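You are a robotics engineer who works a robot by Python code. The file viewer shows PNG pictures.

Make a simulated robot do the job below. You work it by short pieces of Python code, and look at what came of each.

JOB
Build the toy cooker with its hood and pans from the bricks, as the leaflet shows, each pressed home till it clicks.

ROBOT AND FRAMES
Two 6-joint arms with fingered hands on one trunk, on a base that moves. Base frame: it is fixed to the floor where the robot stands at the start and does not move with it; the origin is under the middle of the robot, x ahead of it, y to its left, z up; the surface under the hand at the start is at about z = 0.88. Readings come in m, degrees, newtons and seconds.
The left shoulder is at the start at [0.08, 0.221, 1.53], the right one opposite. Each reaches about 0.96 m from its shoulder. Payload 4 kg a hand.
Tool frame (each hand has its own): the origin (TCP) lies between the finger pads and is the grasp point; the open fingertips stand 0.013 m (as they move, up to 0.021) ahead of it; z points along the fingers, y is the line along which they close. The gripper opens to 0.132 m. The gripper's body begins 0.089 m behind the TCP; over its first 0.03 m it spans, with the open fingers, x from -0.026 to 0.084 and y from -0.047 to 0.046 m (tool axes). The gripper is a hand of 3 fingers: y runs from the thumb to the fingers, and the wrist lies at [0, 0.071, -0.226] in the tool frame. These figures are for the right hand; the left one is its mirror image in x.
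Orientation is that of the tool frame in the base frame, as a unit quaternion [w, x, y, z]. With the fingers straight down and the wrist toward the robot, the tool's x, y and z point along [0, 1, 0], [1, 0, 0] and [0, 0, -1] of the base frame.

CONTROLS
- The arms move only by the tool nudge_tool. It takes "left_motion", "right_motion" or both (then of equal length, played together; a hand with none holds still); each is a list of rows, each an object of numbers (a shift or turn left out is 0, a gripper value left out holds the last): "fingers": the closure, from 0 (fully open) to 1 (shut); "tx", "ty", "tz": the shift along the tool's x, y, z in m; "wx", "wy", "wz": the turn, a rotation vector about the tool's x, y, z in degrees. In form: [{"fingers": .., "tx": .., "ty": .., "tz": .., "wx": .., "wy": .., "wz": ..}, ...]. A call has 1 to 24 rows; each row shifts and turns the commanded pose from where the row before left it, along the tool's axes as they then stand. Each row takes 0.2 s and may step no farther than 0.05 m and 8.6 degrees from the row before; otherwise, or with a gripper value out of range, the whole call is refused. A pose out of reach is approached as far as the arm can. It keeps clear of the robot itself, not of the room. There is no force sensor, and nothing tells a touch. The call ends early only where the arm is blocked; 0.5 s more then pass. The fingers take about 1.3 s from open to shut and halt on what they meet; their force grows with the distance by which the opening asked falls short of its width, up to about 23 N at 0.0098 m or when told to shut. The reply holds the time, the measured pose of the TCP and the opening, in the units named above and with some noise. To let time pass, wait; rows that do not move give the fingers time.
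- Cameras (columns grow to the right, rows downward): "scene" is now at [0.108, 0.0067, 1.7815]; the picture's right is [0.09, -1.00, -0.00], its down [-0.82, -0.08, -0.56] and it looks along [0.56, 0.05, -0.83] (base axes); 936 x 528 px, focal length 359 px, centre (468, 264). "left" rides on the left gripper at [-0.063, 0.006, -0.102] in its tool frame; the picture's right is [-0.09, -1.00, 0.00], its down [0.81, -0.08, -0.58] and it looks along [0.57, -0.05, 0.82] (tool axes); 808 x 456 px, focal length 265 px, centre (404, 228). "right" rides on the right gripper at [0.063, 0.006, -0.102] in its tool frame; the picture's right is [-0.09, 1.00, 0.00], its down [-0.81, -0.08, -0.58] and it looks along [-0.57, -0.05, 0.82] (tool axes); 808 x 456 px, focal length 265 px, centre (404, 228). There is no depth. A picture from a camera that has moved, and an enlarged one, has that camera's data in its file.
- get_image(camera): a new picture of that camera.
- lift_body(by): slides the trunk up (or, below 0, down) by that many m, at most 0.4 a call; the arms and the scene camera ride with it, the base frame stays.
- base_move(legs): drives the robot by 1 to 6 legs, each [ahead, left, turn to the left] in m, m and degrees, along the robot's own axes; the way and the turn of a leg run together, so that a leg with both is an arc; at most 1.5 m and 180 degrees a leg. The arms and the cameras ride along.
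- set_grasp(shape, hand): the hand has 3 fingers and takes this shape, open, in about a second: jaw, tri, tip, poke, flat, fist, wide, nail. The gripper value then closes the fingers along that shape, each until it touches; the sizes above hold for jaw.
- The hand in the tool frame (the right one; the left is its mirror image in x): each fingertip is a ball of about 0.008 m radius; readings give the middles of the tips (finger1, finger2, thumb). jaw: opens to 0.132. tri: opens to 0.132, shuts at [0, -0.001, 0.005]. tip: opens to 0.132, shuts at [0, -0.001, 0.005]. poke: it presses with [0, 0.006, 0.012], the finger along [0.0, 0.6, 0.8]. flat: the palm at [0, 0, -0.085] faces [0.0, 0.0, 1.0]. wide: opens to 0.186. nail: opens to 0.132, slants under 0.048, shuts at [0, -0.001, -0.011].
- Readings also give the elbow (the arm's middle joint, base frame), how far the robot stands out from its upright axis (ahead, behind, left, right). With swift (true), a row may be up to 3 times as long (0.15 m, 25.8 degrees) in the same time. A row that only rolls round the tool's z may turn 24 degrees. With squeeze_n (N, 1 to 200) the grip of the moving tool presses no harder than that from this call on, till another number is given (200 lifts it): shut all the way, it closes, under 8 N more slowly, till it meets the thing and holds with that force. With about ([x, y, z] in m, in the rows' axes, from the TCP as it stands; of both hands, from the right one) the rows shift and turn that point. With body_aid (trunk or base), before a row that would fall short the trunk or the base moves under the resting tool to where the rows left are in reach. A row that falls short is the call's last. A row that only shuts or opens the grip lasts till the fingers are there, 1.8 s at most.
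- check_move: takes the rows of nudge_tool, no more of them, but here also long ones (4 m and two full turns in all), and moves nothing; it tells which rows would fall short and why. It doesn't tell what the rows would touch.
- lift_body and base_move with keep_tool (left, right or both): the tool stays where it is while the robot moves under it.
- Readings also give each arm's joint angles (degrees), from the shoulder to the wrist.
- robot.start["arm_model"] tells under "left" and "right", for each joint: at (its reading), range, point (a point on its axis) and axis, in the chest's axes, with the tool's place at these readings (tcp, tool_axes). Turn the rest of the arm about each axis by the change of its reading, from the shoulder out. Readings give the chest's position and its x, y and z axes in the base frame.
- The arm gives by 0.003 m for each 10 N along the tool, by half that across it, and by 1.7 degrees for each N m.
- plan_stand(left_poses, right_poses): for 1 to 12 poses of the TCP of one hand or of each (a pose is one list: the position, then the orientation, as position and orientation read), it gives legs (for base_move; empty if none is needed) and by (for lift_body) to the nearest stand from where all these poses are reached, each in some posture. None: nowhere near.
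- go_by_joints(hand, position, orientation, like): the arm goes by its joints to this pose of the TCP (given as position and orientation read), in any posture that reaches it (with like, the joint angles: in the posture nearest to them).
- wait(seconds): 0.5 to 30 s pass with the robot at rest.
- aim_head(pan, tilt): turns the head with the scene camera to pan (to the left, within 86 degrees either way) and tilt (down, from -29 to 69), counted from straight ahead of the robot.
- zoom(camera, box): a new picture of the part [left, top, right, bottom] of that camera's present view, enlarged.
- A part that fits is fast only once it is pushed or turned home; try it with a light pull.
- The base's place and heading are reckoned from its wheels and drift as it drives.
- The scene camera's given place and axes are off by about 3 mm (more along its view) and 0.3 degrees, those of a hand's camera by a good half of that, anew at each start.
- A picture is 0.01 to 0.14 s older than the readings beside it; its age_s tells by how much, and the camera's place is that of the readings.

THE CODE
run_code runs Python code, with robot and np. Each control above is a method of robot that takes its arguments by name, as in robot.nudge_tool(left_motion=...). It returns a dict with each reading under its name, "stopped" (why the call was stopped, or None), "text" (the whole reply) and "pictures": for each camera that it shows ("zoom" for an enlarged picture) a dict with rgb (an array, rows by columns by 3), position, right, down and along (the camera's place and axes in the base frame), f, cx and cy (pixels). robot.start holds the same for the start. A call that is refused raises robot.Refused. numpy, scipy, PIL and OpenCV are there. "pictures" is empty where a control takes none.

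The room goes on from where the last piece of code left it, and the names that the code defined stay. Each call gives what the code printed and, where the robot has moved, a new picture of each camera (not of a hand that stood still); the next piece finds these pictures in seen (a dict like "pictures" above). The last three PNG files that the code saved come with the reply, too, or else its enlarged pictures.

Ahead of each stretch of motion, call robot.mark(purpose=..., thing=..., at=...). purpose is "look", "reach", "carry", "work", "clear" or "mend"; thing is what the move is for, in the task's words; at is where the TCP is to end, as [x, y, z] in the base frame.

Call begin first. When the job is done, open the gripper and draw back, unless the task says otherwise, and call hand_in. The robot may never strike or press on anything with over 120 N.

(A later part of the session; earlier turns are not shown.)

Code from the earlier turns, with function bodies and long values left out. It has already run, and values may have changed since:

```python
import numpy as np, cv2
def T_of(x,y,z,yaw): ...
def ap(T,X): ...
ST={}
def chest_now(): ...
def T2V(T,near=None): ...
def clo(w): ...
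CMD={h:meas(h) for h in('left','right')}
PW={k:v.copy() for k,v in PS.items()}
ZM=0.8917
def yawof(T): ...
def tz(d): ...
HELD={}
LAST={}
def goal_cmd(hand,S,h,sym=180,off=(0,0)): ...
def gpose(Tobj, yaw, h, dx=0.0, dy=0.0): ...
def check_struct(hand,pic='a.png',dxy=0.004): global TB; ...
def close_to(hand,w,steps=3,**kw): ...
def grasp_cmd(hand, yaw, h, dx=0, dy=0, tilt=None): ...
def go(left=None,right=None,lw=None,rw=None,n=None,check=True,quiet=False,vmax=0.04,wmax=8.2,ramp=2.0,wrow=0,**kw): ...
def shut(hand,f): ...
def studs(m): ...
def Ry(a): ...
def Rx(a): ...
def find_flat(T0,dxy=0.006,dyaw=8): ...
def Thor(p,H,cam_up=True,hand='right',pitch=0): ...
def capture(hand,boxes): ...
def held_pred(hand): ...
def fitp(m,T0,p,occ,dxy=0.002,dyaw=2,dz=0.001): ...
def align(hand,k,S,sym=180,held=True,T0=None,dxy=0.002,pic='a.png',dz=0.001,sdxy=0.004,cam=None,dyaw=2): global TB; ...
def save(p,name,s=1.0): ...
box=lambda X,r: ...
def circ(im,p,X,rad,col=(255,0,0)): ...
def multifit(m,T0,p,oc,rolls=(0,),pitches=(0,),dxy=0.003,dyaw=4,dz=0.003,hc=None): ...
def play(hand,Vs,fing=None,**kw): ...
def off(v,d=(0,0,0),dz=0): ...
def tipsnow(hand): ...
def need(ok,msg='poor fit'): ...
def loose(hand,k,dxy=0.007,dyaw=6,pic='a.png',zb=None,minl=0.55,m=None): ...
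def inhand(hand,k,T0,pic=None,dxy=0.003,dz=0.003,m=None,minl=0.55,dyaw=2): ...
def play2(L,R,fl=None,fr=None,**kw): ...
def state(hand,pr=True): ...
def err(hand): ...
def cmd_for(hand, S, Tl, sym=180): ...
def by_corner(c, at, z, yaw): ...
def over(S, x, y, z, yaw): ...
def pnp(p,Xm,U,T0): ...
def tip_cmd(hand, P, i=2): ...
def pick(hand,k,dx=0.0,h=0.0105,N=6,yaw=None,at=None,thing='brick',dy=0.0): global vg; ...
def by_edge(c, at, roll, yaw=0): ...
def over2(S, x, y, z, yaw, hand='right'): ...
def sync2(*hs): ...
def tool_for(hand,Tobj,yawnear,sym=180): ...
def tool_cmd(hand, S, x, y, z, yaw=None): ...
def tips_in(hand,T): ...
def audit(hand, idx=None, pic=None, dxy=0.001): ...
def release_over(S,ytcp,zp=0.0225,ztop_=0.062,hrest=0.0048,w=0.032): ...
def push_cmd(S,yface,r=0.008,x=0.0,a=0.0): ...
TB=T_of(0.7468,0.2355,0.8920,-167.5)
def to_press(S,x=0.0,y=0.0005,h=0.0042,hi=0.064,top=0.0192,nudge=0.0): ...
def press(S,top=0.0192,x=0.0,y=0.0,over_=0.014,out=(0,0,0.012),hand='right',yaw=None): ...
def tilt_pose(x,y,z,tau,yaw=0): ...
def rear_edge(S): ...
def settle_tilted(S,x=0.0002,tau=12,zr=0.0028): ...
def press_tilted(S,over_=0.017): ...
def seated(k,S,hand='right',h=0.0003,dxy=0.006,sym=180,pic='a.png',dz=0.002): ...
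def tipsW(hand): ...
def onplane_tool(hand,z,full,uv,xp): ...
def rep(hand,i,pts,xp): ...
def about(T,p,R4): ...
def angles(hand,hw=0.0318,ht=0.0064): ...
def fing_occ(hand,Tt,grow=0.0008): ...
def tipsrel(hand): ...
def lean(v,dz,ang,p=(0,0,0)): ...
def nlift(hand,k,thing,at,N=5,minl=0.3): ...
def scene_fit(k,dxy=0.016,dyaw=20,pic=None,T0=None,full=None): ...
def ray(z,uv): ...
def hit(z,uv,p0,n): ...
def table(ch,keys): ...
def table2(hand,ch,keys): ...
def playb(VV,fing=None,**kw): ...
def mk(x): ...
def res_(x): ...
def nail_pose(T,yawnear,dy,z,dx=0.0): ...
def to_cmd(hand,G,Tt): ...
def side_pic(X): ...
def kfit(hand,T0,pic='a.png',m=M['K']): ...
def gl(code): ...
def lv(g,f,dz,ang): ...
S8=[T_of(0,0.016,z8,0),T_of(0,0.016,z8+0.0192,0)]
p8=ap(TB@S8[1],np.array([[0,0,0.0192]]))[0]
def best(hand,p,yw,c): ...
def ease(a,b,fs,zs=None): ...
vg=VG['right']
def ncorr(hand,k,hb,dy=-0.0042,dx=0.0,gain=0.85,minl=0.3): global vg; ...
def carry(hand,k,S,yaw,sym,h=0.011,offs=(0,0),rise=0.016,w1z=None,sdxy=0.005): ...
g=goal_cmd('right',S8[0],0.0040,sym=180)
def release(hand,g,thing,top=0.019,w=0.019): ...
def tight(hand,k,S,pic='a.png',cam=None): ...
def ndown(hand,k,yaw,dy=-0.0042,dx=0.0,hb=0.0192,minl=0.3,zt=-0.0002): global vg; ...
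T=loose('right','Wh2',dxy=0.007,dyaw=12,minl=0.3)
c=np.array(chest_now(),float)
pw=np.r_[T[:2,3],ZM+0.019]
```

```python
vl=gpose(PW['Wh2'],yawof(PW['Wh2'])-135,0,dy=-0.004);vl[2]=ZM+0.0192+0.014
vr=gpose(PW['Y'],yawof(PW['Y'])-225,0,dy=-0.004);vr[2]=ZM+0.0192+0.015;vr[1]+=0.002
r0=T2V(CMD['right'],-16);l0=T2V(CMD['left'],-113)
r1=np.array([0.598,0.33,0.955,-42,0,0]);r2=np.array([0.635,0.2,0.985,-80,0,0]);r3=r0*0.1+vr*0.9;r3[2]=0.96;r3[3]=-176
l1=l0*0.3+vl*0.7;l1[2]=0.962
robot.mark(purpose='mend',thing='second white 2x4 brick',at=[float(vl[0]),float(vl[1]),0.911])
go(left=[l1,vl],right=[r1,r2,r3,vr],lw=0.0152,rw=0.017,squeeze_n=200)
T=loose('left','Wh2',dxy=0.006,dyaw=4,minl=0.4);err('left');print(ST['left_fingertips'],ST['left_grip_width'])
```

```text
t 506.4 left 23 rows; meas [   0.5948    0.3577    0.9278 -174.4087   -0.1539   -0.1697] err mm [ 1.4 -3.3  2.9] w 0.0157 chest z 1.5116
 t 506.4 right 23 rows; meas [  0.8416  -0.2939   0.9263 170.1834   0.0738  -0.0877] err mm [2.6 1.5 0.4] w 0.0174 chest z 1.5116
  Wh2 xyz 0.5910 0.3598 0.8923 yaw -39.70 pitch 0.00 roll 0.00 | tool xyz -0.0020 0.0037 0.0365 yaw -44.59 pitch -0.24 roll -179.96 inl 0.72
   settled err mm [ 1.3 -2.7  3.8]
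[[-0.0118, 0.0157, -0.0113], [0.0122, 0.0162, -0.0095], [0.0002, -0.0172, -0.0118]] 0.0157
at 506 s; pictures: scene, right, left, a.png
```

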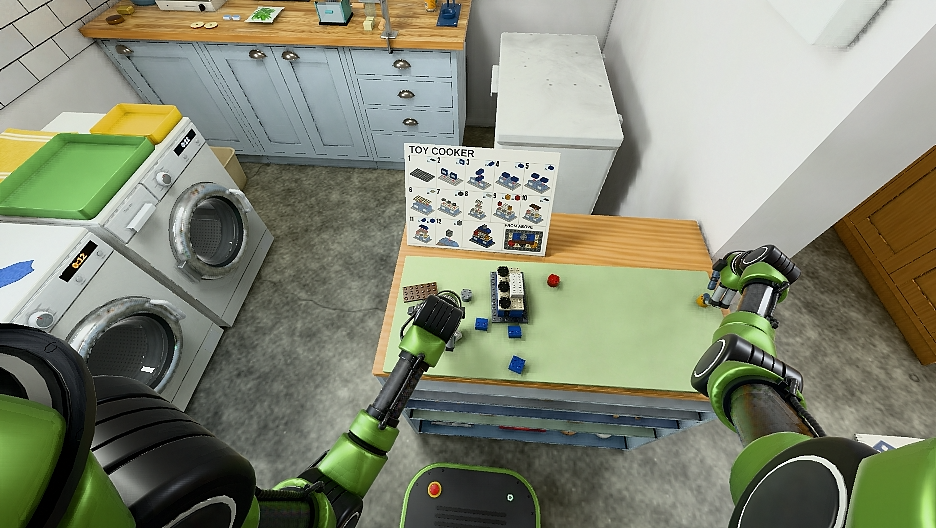

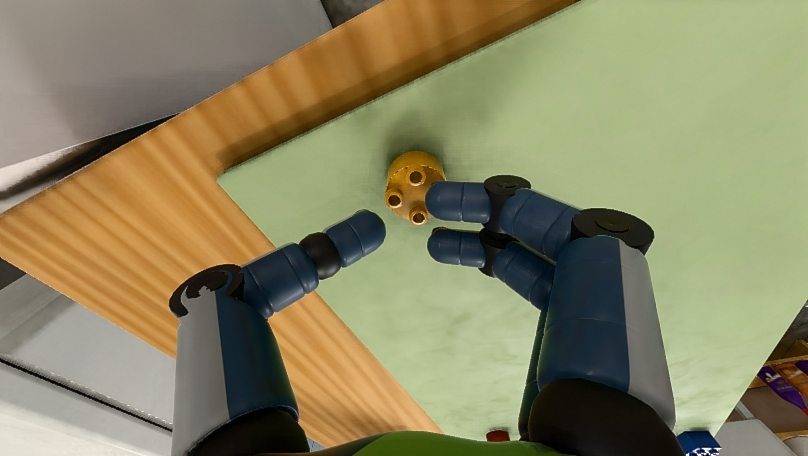

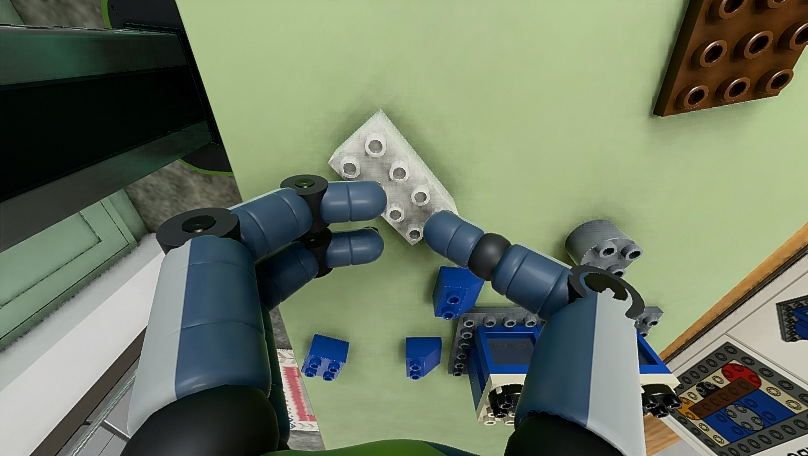

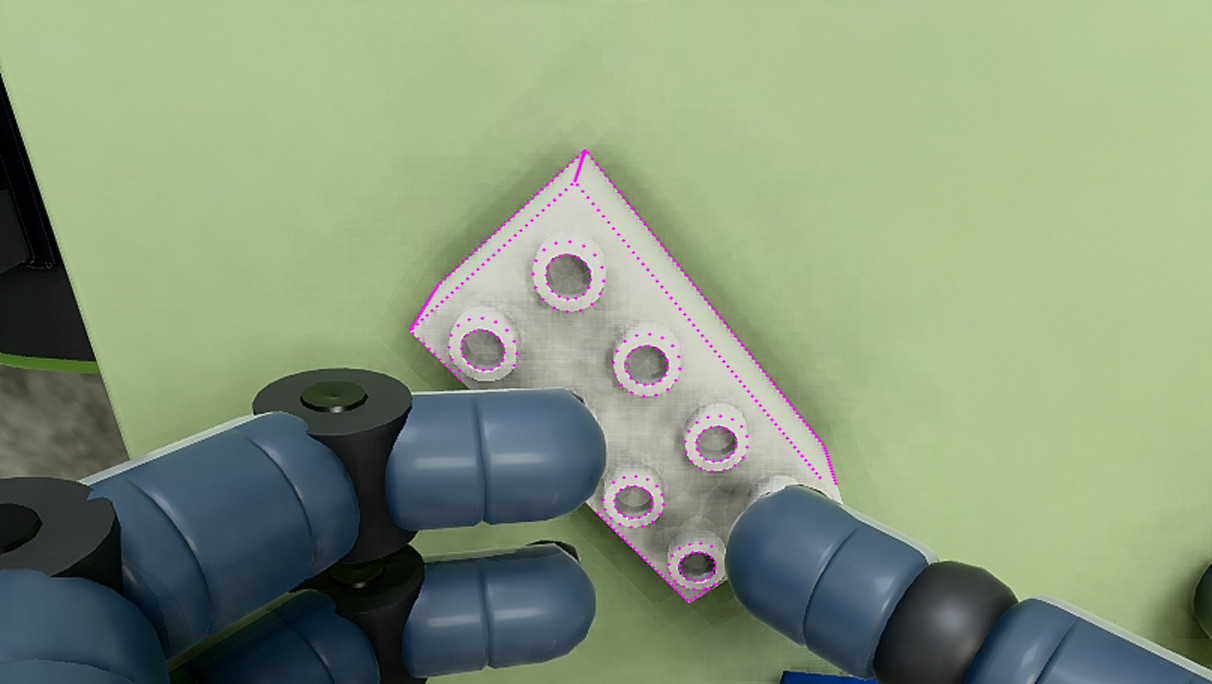

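```python
def ndown2(hand,k,yaw,dy=-0.0042,dx=0.0,hb=0.0192,minl=0.3,zt=-0.0008):
    global vg
    T=LAST['T'];vg=grasp_cmd(hand,yaw,hb+0.0045-0.005,dx=dx,dy=dy)
    v0=T2V(CMD[hand],yaw);d=vg[:2]-v0[:2];vg[:2]-=d*min(0.25,0.001/np.linalg.norm(d))
    play(hand,[off(vg,dz=0.003),vg])
    T=inhand(hand,k,T,pic='b.png',dxy=0.003,dz=0.002,minl=minl);H=HELD[hand];err(hand)
    e=np.array([H[0,3]+dx,H[1,3]+dy,H[2,3]-hb-zt]);print('   off mm',(e*1000).round(1))
    vg=off(vg,CMD[hand][:3,:3]@(e*np.array([0.85,0.85,1.0])))
    play(hand,[off(vg,dz=0.003),vg])
    T=inhand(hand,k,T,pic='a.png',dxy=0.002,dz=0.002,minl=minl);err(hand);tipsrel(hand)
    return T
T=ndown2('left','Wh2',yawof(T)-135)
```

```text
t 507.3 err mm [ 0.8 -1.8  1. ] w 0.0157 None
 world xyz 0.5897 0.3587 0.8915 yaw -39.65 pitch -0.22 roll -0.39 | tool xyz -0.0002 0.0038 0.0225 yaw -45.31 pitch 0.50 roll 179.27 inl 0.73 [[-11.8, 15.7, -11.3], [12.2, 16.2, -9.5], [0.2, -17.2, -11.8]]
   settled err mm [-0.2 -3.7  1.9]
   off mm [-0.2 -0.4  4.1]
 t 508.0 err mm [ 2.  -2.4  2. ] w 0.0157 None
 world xyz 0.5908 0.3602 0.8914 yaw -39.63 pitch -0.24 roll -0.56 | tool xyz -0.0001 0.0045 0.0193 yaw -45.28 pitch 0.46 roll 179.23 inl 0.73 [[-12.2, 15.1, -10.6], [12.2, 16.2, -9.5], [0.2, -17.2, -11.8]]
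   settled err mm [ 1.3 -2.2  2.6]
   tips from part origin, tool axes, height mm [[-12.1, 10.6, 29.9], [12.3, 11.7, 28.8], [0.3, -21.7, 31.1]]
at 508 s; pictures: scene, left, b.png, a.png
```

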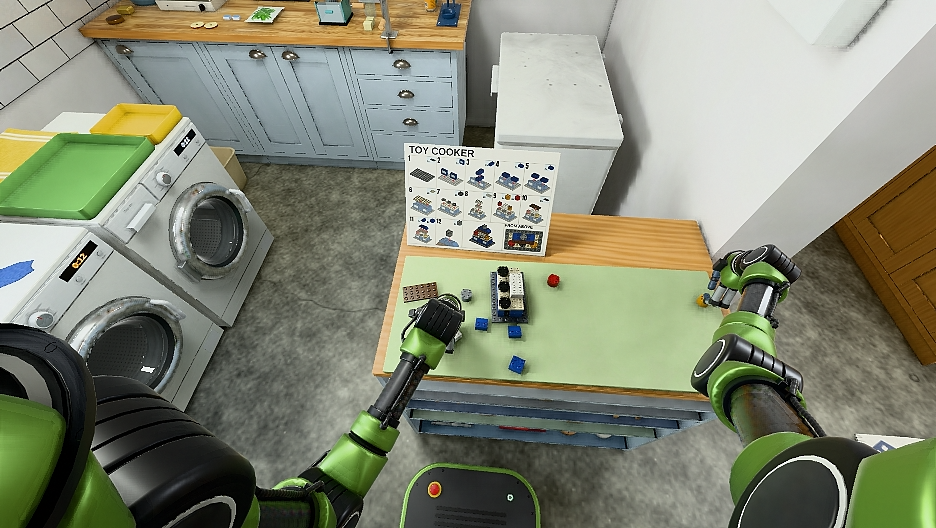

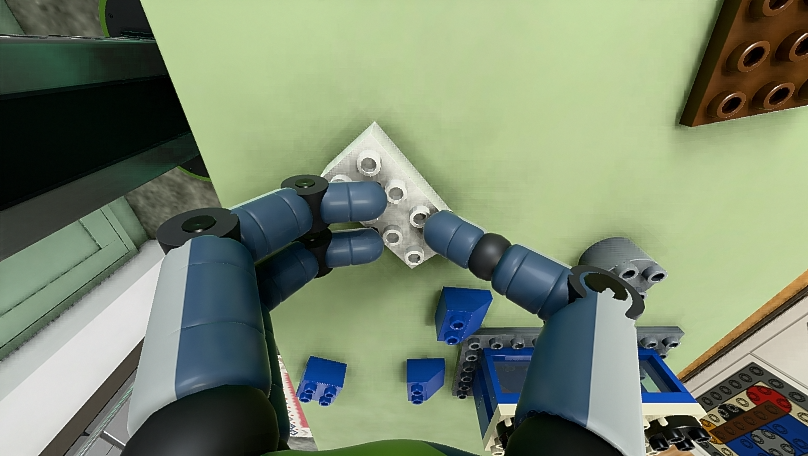

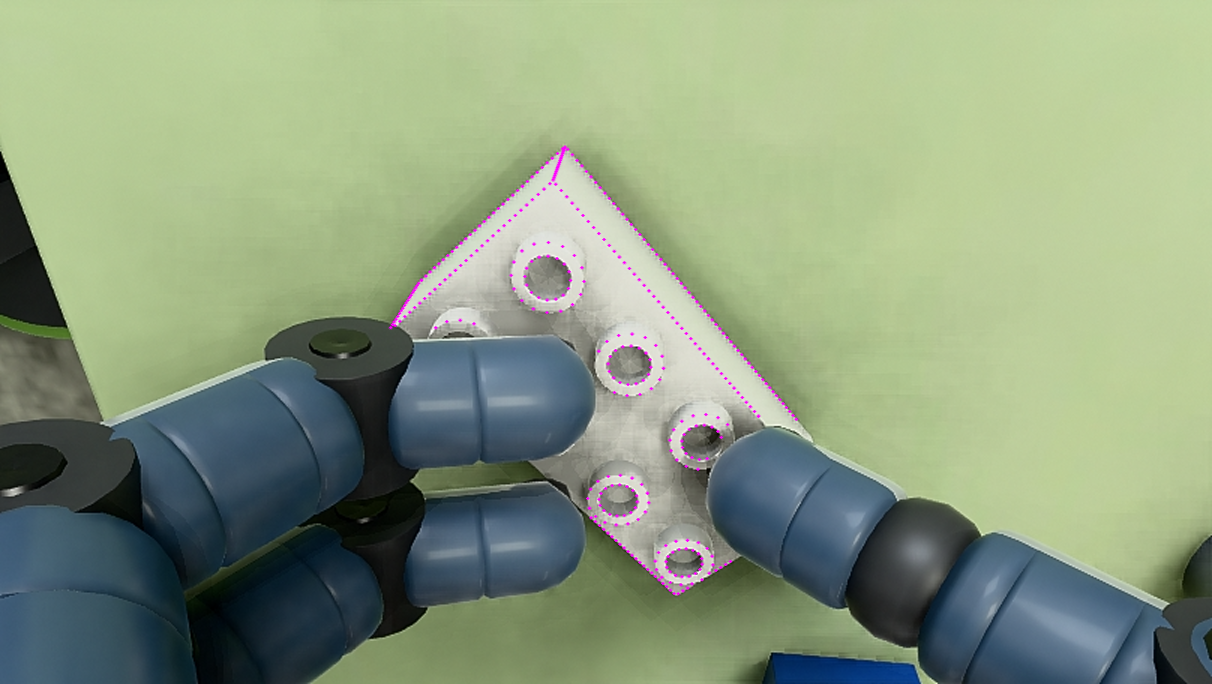

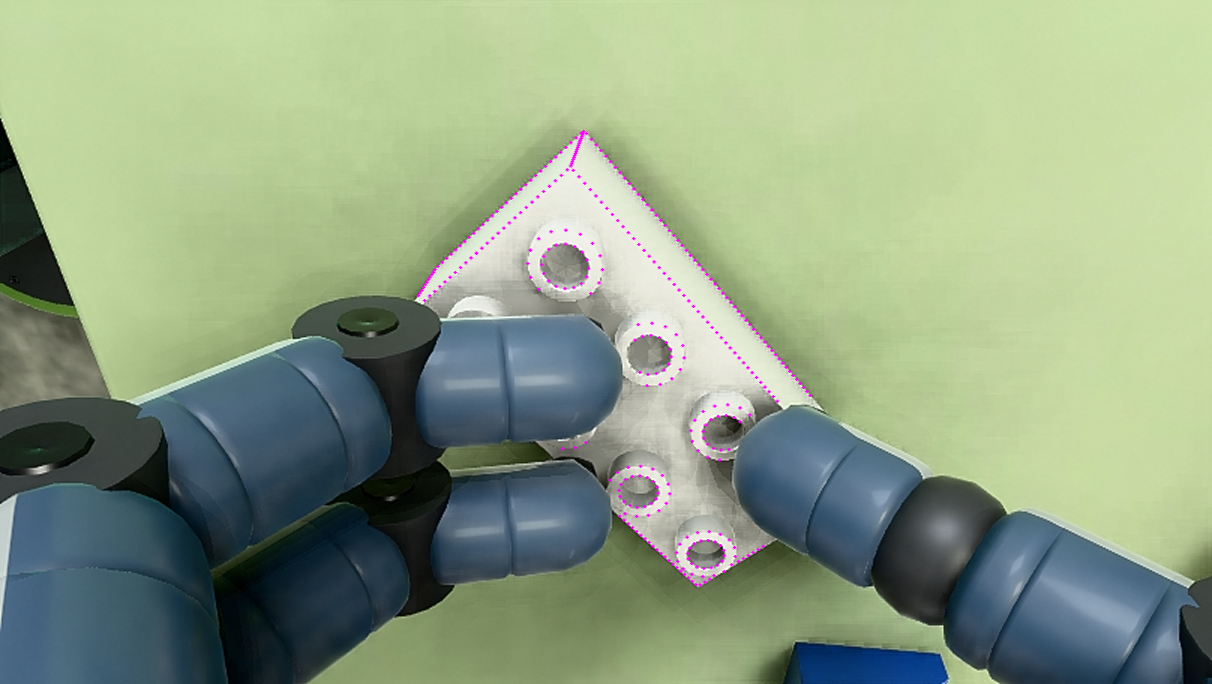

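```python
shut('left',5)
T=inhand('left','Wh2',T,pic='a.png',dxy=0.003,dz=0.002,minl=0.3,dyaw=4);tipsrel('left');err('left')
```

```text
t 508.9 w 0.0121 tips [[-0.0117, 0.0146, -0.0107], [0.012, 0.0145, -0.0096], [0.0004, -0.0135, -0.0131]] gap 0.0110 None
 world xyz 0.5911 0.3601 0.8914 yaw -39.54 pitch -0.29 roll -0.56 | tool xyz -0.0001 0.0042 0.0192 yaw -45.38 pitch 0.50 roll 179.22 inl 0.73 [[-11.7, 14.6, -10.7], [12.0, 14.5, -9.6], [0.4, -13.5, -13.1]]
   tips from part origin, tool axes, height mm [[-11.6, 10.4, 29.9], [12.1, 10.3, 28.8], [0.5, -17.7, 32.3]]
   settled err mm [ 1.2 -2.3  2.5]
at 509 s; pictures: scene, left, a.png
```

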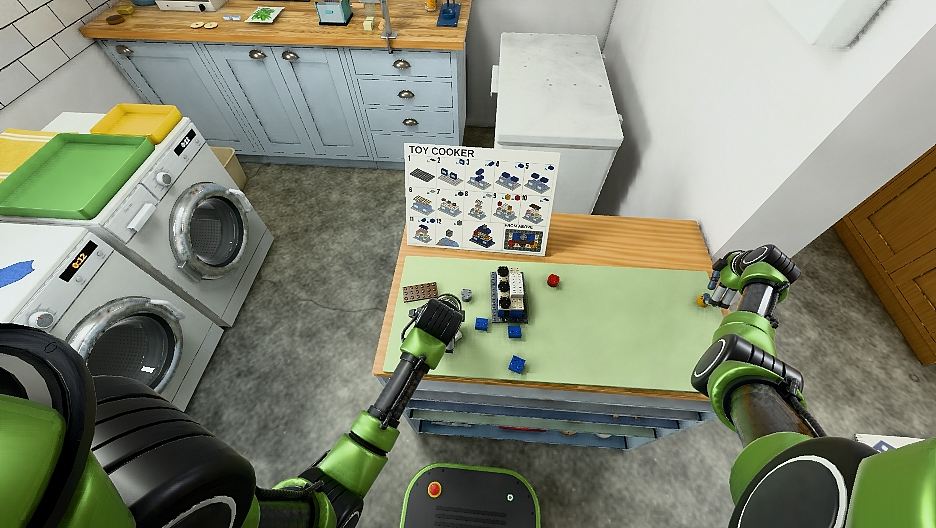

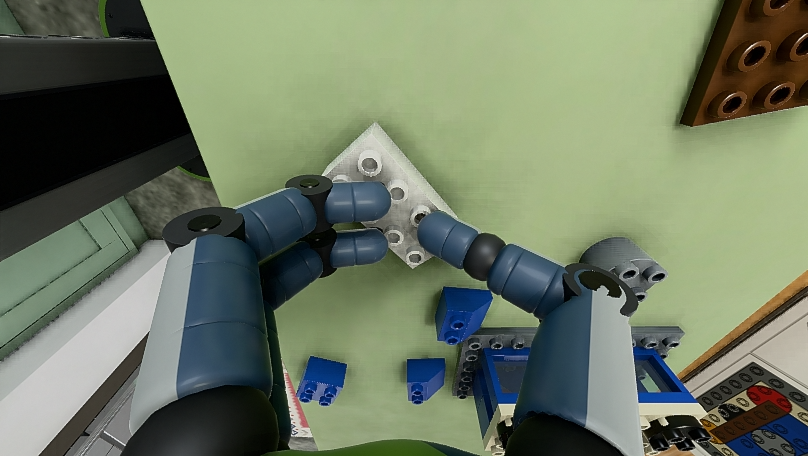

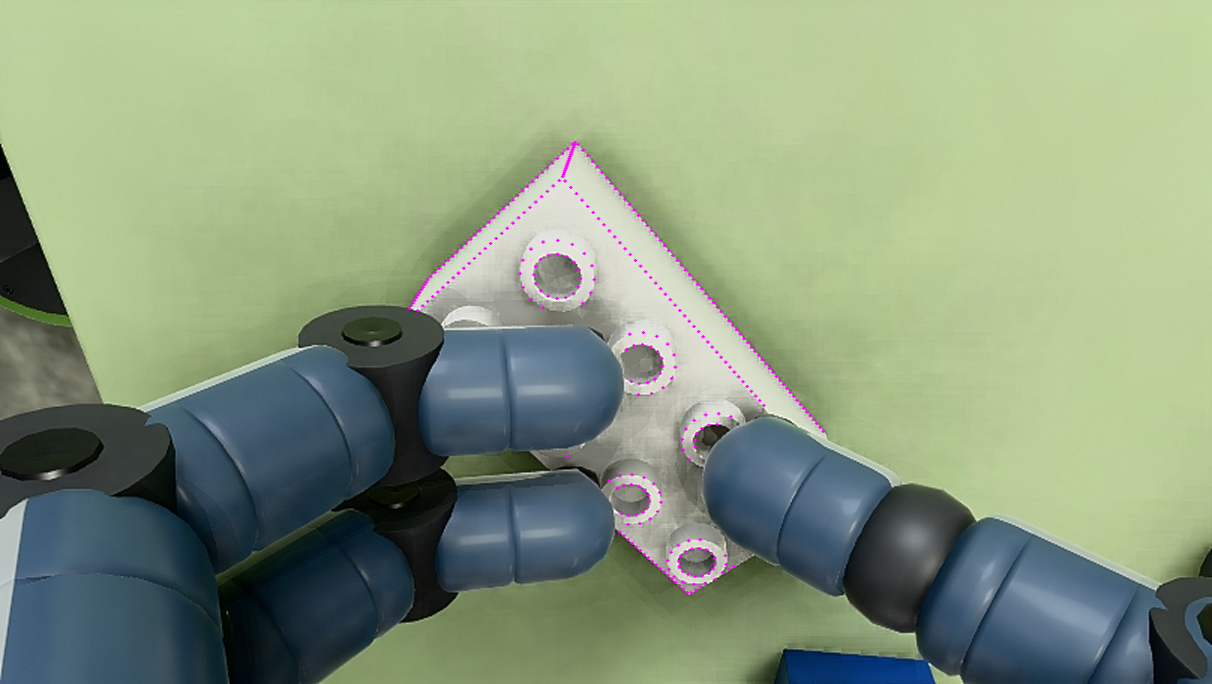

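```python
def lift_check(hand,k,thing,S,hb=0.0192,minl=0.3):
    robot.mark(purpose='carry',thing=thing,at=[float(x) for x in ap(TB@S,np.array([[0,0,hb]]))[0]])
    T=LAST['T'];play(hand,[off(vg,dz=0.003),off(vg,dz=0.009)])
    T=inhand(hand,k,tz(0.006)@T,pic='a.png',dxy=0.003,dz=0.006,minl=minl);tipsrel(hand);return T
T=lift_check('left','Wh2','second white 2x4 brick',S8[1])
```

```text
t 509.9 err mm [-0.6 -2.4  1.4] w 0.0116 None
 world xyz 0.5909 0.3590 0.8987 yaw -39.60 pitch -0.65 roll -1.75 | tool xyz 0.0003 0.0041 0.0194 yaw -45.34 pitch 0.92 roll 177.96 inl 0.73 [[-11.9, 14.3, -10.6], [12.2, 13.7, -10.8], [0.4, -13.5, -13.1]]
   tips from part origin, tool axes, height mm [[-12.2, 10.2, 30.0], [11.9, 9.6, 30.2], [0.1, -17.6, 32.5]]
at 510 s; pictures: scene, left, a.png
```

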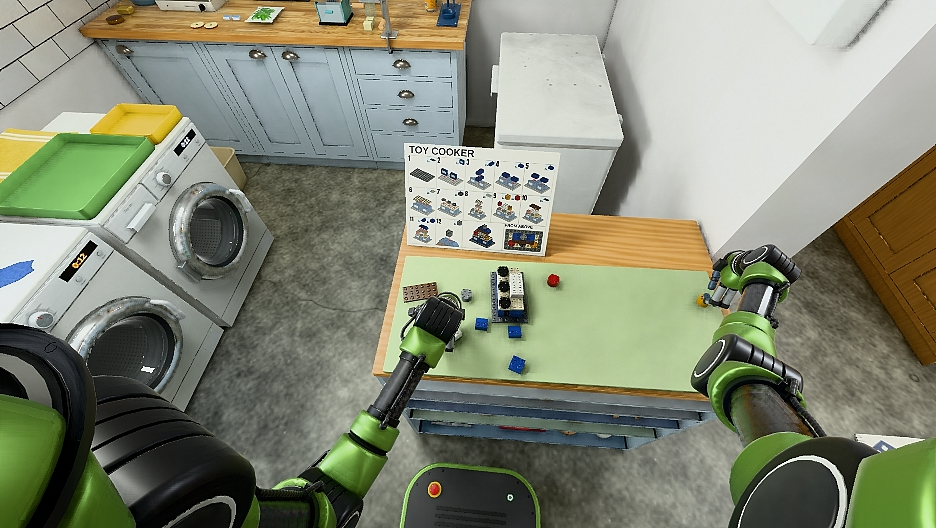

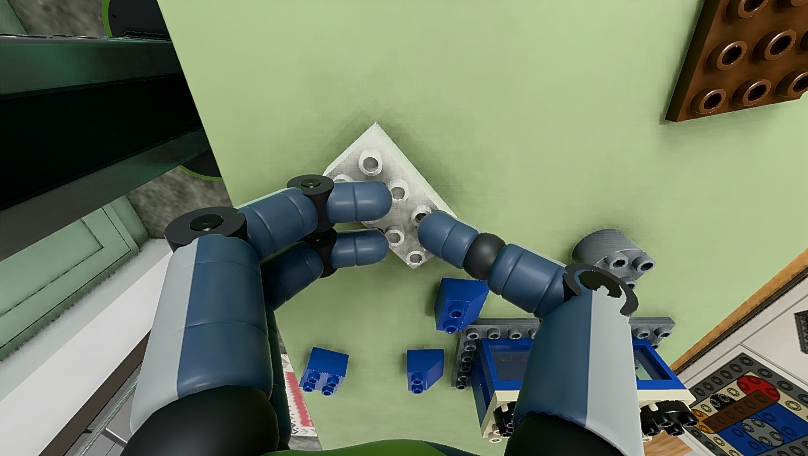

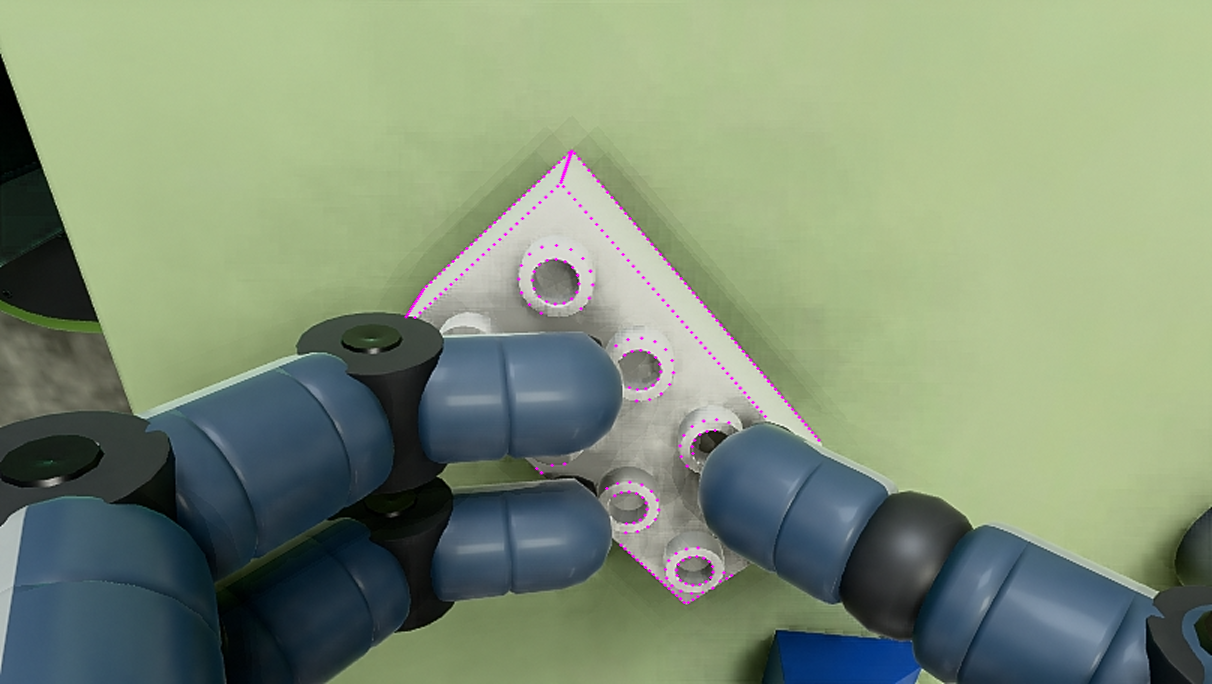

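```python
carry('left','Wh2',S8[1],-124,180,w1z=0.975)
```

```text
t 512.0 left 8 rows; meas [   0.7522    0.2126    0.9967 -124.0791    1.6417    1.0549] err mm [ 1.9 -1.8  3.6] w 0.0112 chest z 1.5132
 in-hand change [-0.47  0.68 -0.52  0.93  2.18 -0.43]
 struct xyz 0.7464 0.2276 0.8925 yaw -168.99 pitch 0.13 roll 0.08 inl 0.74 n 2845 | part inl 0.72 n 220
 part vs slot: mm [ 0.38  1.72 13.06] deg [-1.03 -2.09 -0.25] | tool [   0.7523    0.2126    0.9951 -124.136     1.8743    1.0879]
   settled err mm [ 2.  -1.8  2.1]
   tips from part origin, tool axes, height mm [[-12.2, 9.1, 31.0], [13.0, 9.4, 29.7], [0.9, -17.5, 33.0]]
at 512 s; pictures: scene, left, a.png
```

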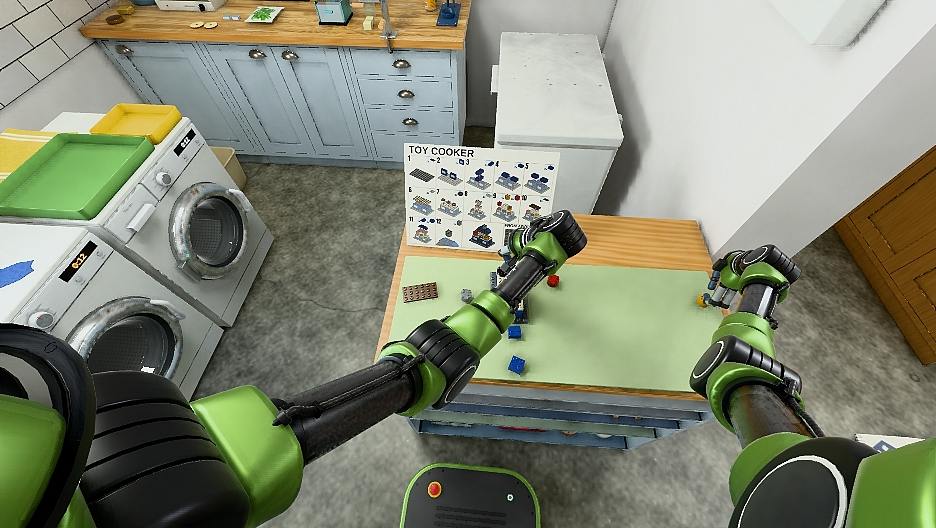

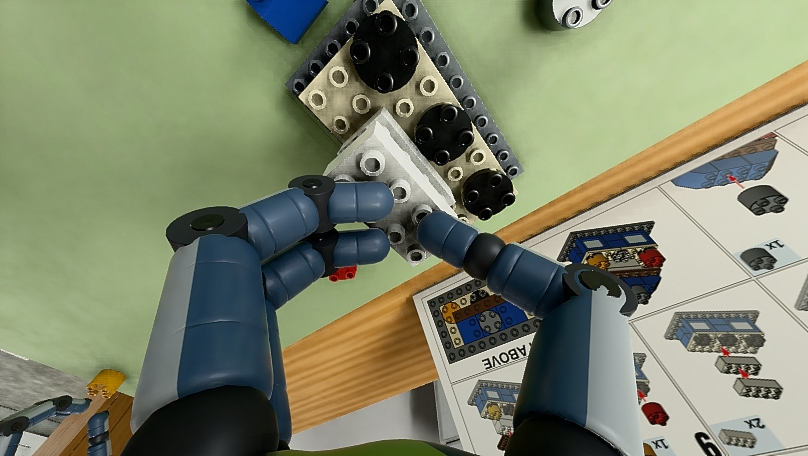

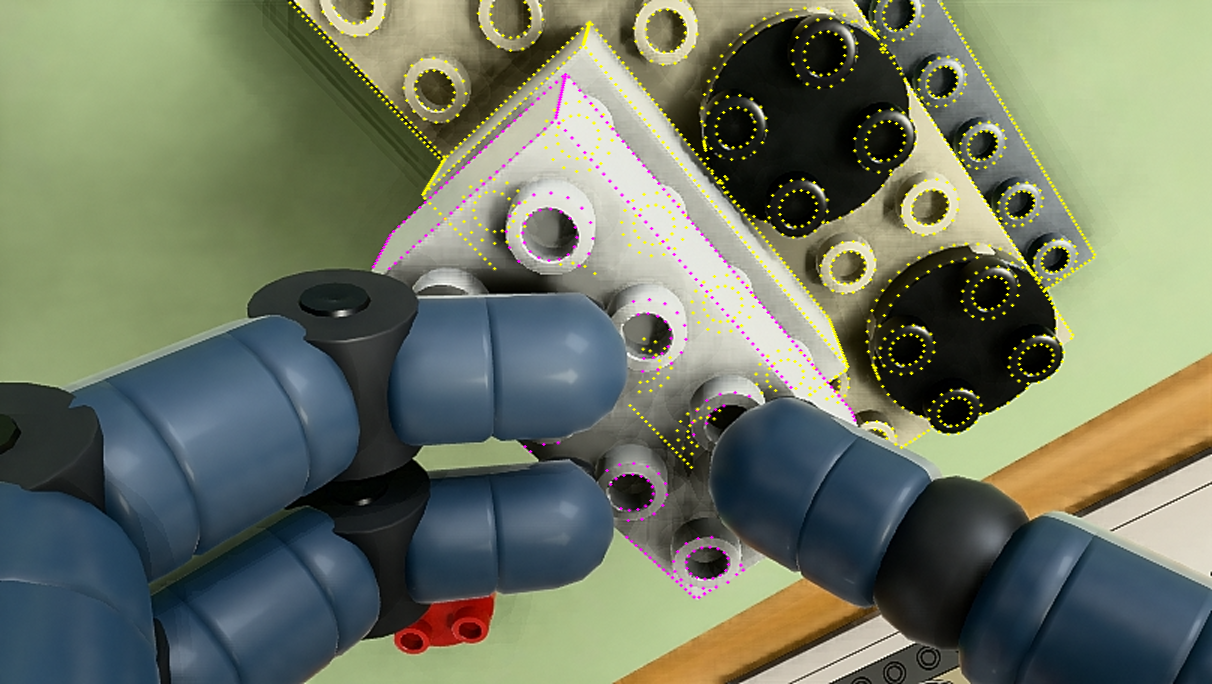

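```python
def lower(hand,k,S,sym,h=0.0054,gain=0.8,offs=(0,0),pre=True):
    global g
    d=np.linalg.inv(TB@S)@LAST['T']
    g=goal_cmd(hand,S,h,sym=sym,off=(offs[0]+(d[0,3]-offs[0])*(1-gain),offs[1]+(d[1,3]-offs[1])*(1-gain)))
    play(hand,([off(g,dz=0.004),off(g,dz=0.001)] if pre else [])+[g])
    align(hand,k,S,sym=sym,dxy=0.001,sdxy=0.002);err(hand);tipsrel(hand)
lower('left','Wh2',S8[1],180)
```

```text
t 513.5 err mm [ 0.5 -1.4  2.9] w 0.0112 None
 in-hand change [-0.03 -0.    0.01  0.06  0.03 -0.03]
 struct xyz 0.7465 0.2289 0.8924 yaw -168.93 pitch 0.06 roll 0.03 inl 0.77 n 2657 | part inl 0.76 n 219
 part vs slot: mm [ 1.72 -0.05  5.8 ] deg [0.17 0.06 0.1 ] | tool [   0.75      0.2156    0.9878 -123.6665    1.0918   -1.206 ]
   settled err mm [ 0.4 -0.4  2.5]
   tips from part origin, tool axes, height mm [[-12.2, 9.1, 31.0], [13.0, 9.4, 29.7], [0.9, -17.5, 33.0]]
at 513 s; pictures: scene, left, a.png
```

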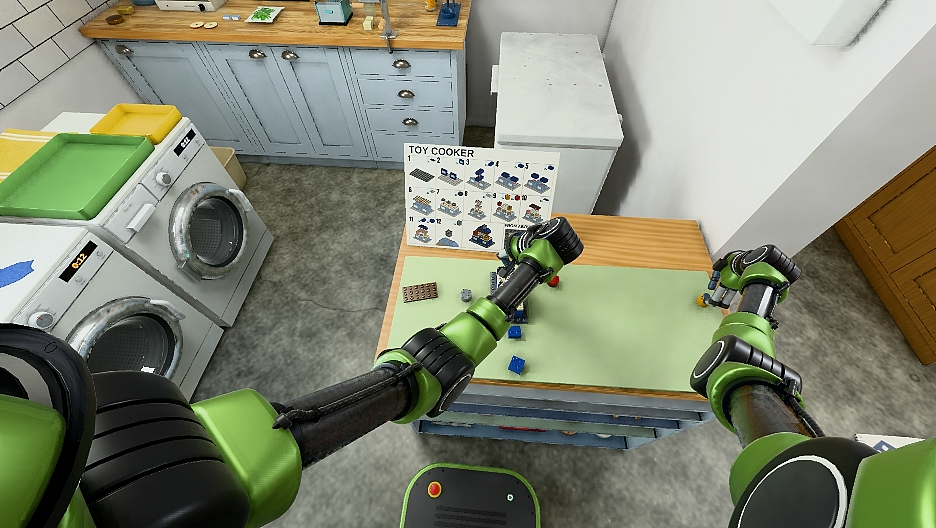

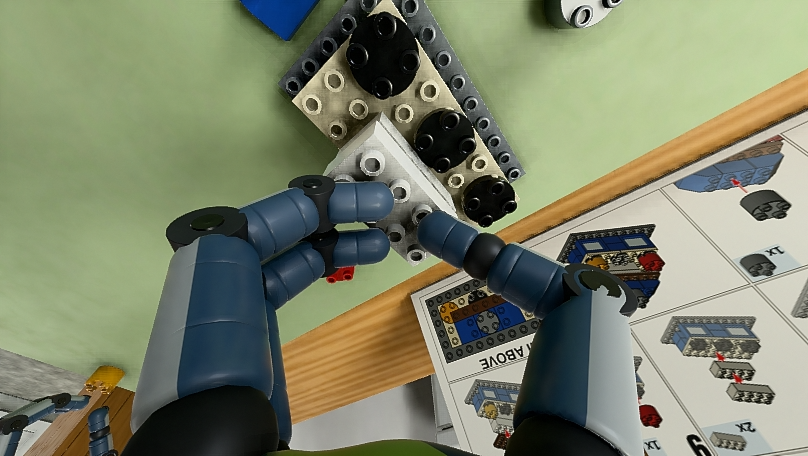

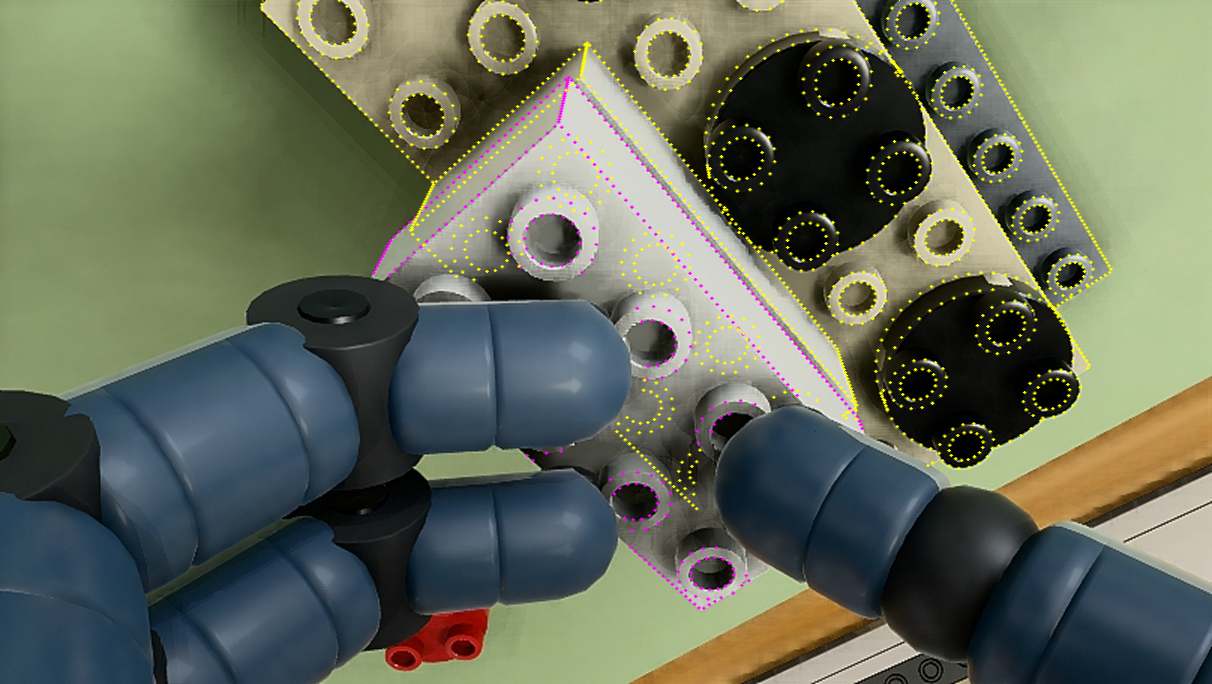

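```python
lower('left','Wh2',S8[1],180,h=0.0045,gain=0.9,pre=False)
```

```text
t 514.0 err mm [-0.4 -1.3  2.3] w 0.0112 None
 in-hand change [ 0.03 -0.2  -0.11 -0.44  0.1  -0.05]
 struct xyz 0.7466 0.2292 0.8918 yaw -168.96 pitch 0.16 roll -0.01 inl 0.78 n 2659 | part inl 0.62 n 221
 part vs slot: mm [ 0.9  -0.47  4.71] deg [ 0.58 -0.08  0.04] | tool [   0.7507    0.2165    0.9863 -123.7129    1.1778   -1.2559]
   settled err mm [-0.5  0.4  2.2]
   tips from part origin, tool axes, height mm [[-12.3, 9.0, 31.1], [12.9, 9.3, 29.8], [0.8, -17.6, 33.1]]
at 514 s; pictures: scene, a.png
```

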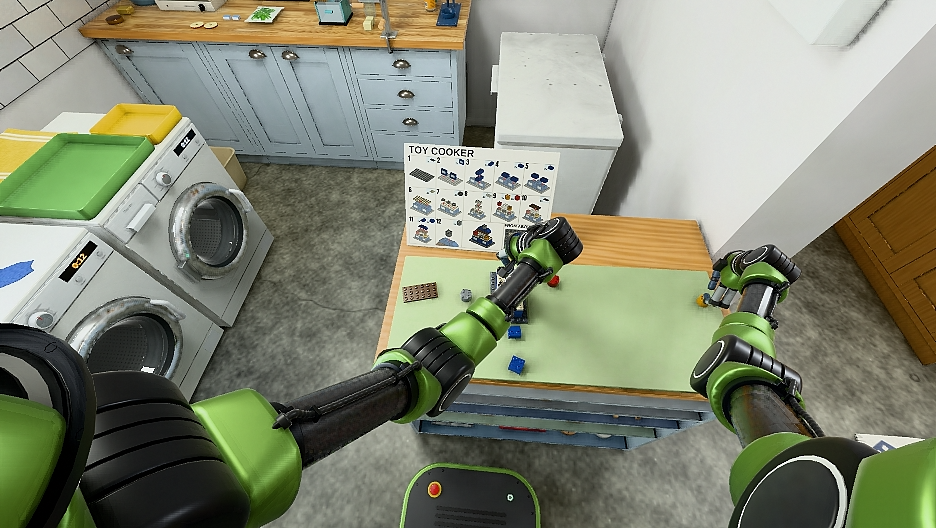

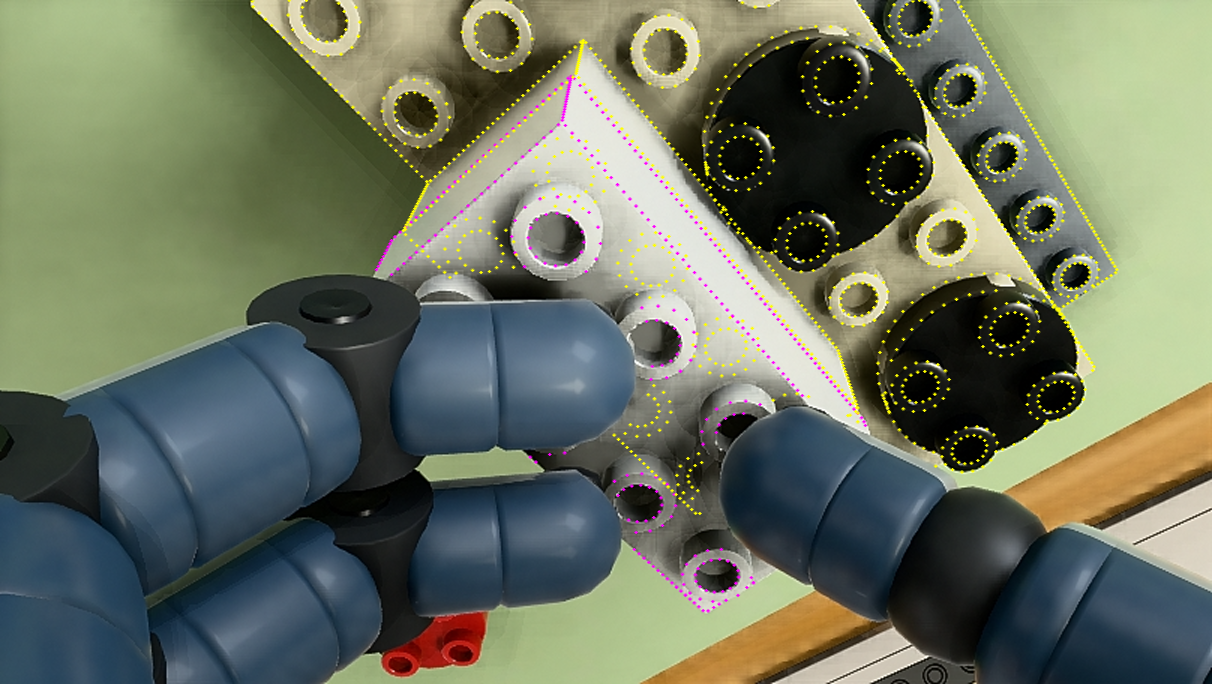

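```python
def enter(hand,k,S,sym,thing,offs=(0,0)):
    global g
    g=goal_cmd(hand,S,0.0040,sym=sym,off=offs);robot.mark(purpose='work',thing=thing,at=[float(g[0]),float(g[1]),float(g[2]-0.004)])
    play(hand,[g,off(g,dz=-0.0015),off(g,dz=-0.003)])
    align(hand,k,S,sym=sym,dxy=0.001,sdxy=0.002,dz=0.001);err(hand);tipsrel(hand)
enter('left','Wh2',S8[1],180,'second white 2x4 brick')
```

```text
t 514.9 err mm [ 0.6 -1.6  4.2] w 0.0114 None
 in-hand change [-0.25  0.25  0.44  0.3   0.18 -0.11]
 struct xyz 0.7471 0.2276 0.8925 yaw -168.93 pitch 0.04 roll -0.00 inl 0.78 n 2695 | part inl 0.79 n 219
 part vs slot: mm [-0.06  0.14  3.33] deg [-0.25 -0.22 -0.01] | tool [   0.7527    0.2142    0.9851 -123.6264    1.671    -1.0709]
   settled err mm [ 0.5 -1.5  4.7]
   tips from part origin, tool axes, height mm [[-12.0, 9.0, 30.7], [13.2, 9.3, 29.4], [1.1, -17.6, 32.7]]
at 515 s; pictures: scene, a.png
```

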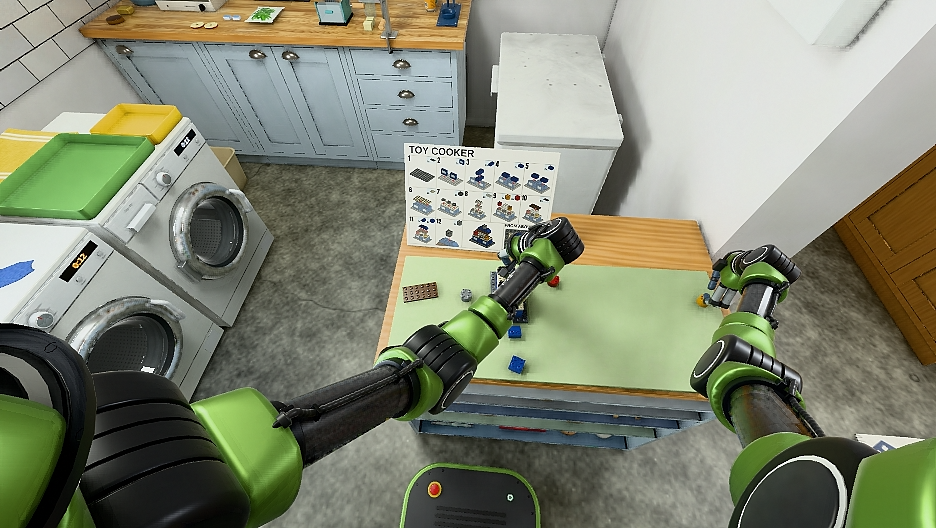

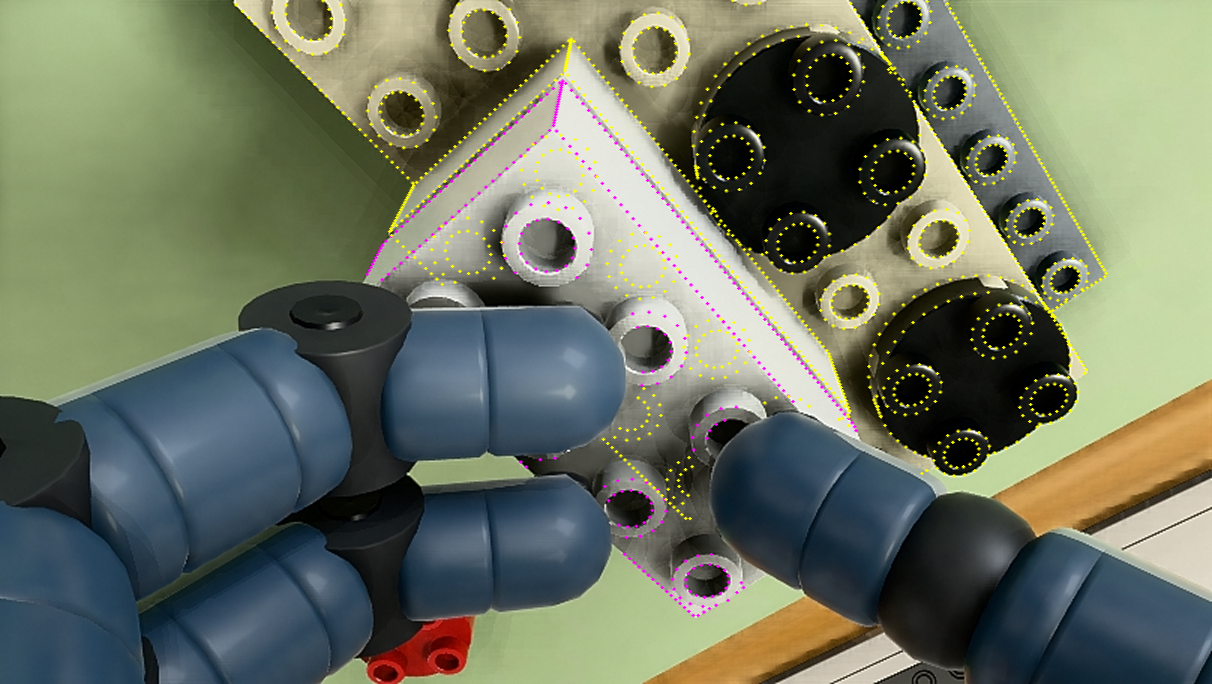

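```python
def home(hand,k,S,depth=0.021,ang=-1.8):
    play(hand,[lv(g,0.4,-0.38*depth,0.28*ang),lv(g,0.8,-0.72*depth,0.67*ang),lv(g,1,-depth,ang),lv(g,1,-depth,ang)])
    check_struct(hand,pic=None,dxy=0.004);tight(hand,k,S);print(ST[hand+'_fingertips'])
home('left','Wh2',S8[1],depth=0.0215)
```

```text
t 515.9 err mm [ 0.4 -1.6 17.1] w 0.0147 None
 struct xyz 0.7470 0.2284 0.8920 yaw -168.90 pitch 0.03 roll 0.08 inl 0.71 n 1672
Wh2 [-0.07  0.36 -0.12  0.66 -0.01 -0.01] inl 0.61 n 227
[[-0.0125, 0.014, -0.0119], [0.0118, 0.0142, -0.011], [0.0006, -0.0144, -0.0156]]
at 516 s; pictures: scene, left, a.png
```

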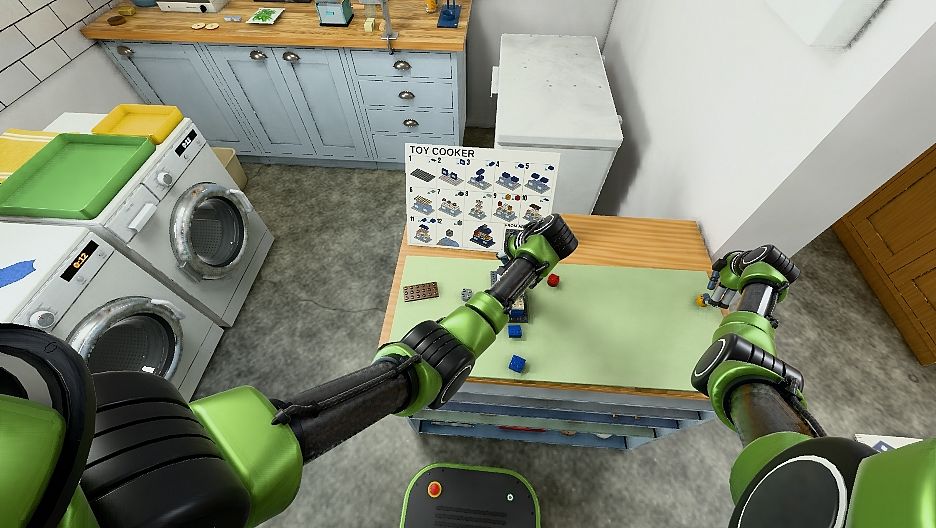

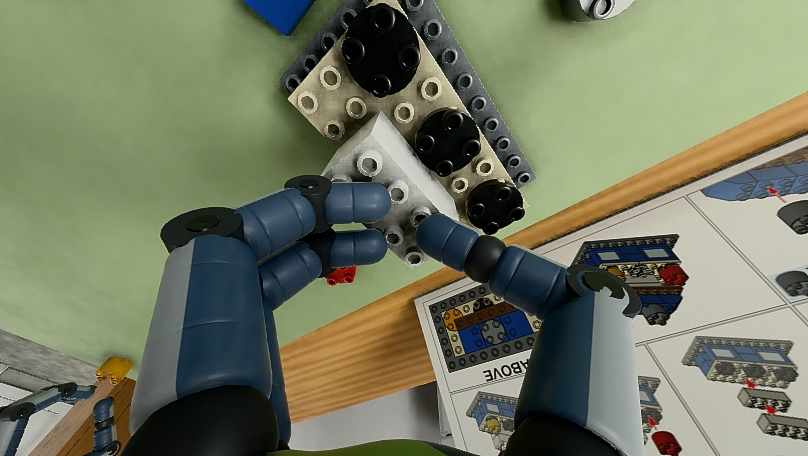

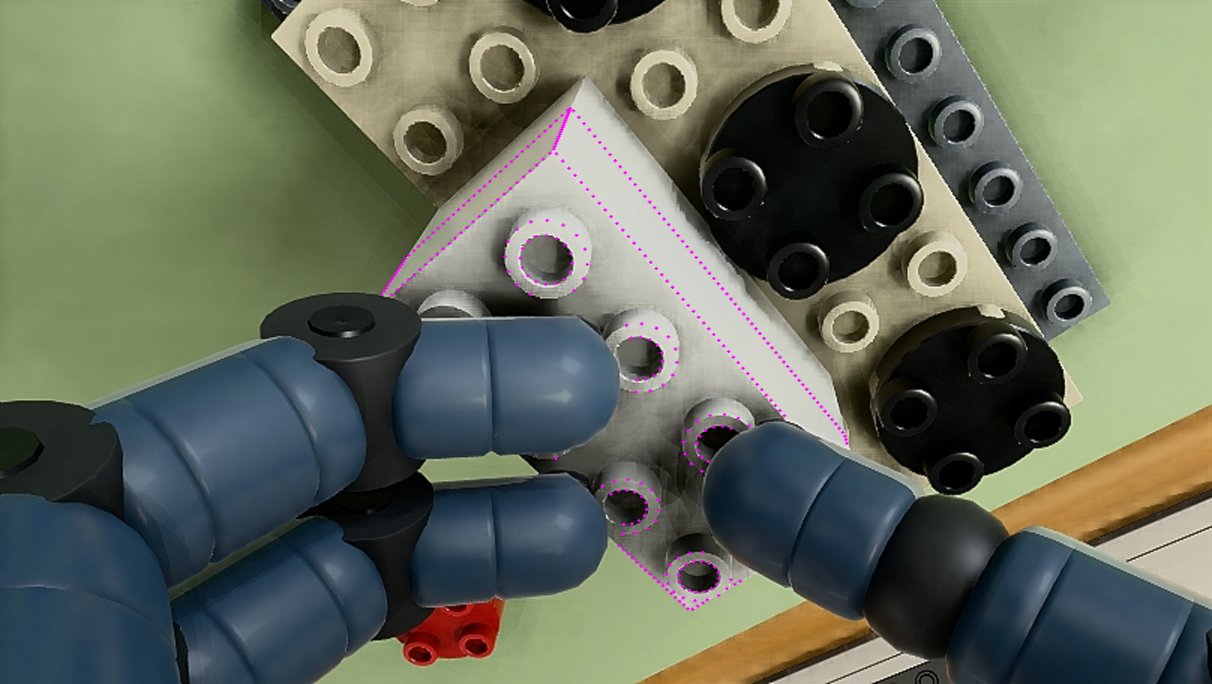

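```python
release('left',g,'second white 2x4 brick')
import inspect
```

```text
t 517.4 err mm [ 0.4 -2.   4.1] w 0.0185 None
at 517 s; pictures: scene, left
```

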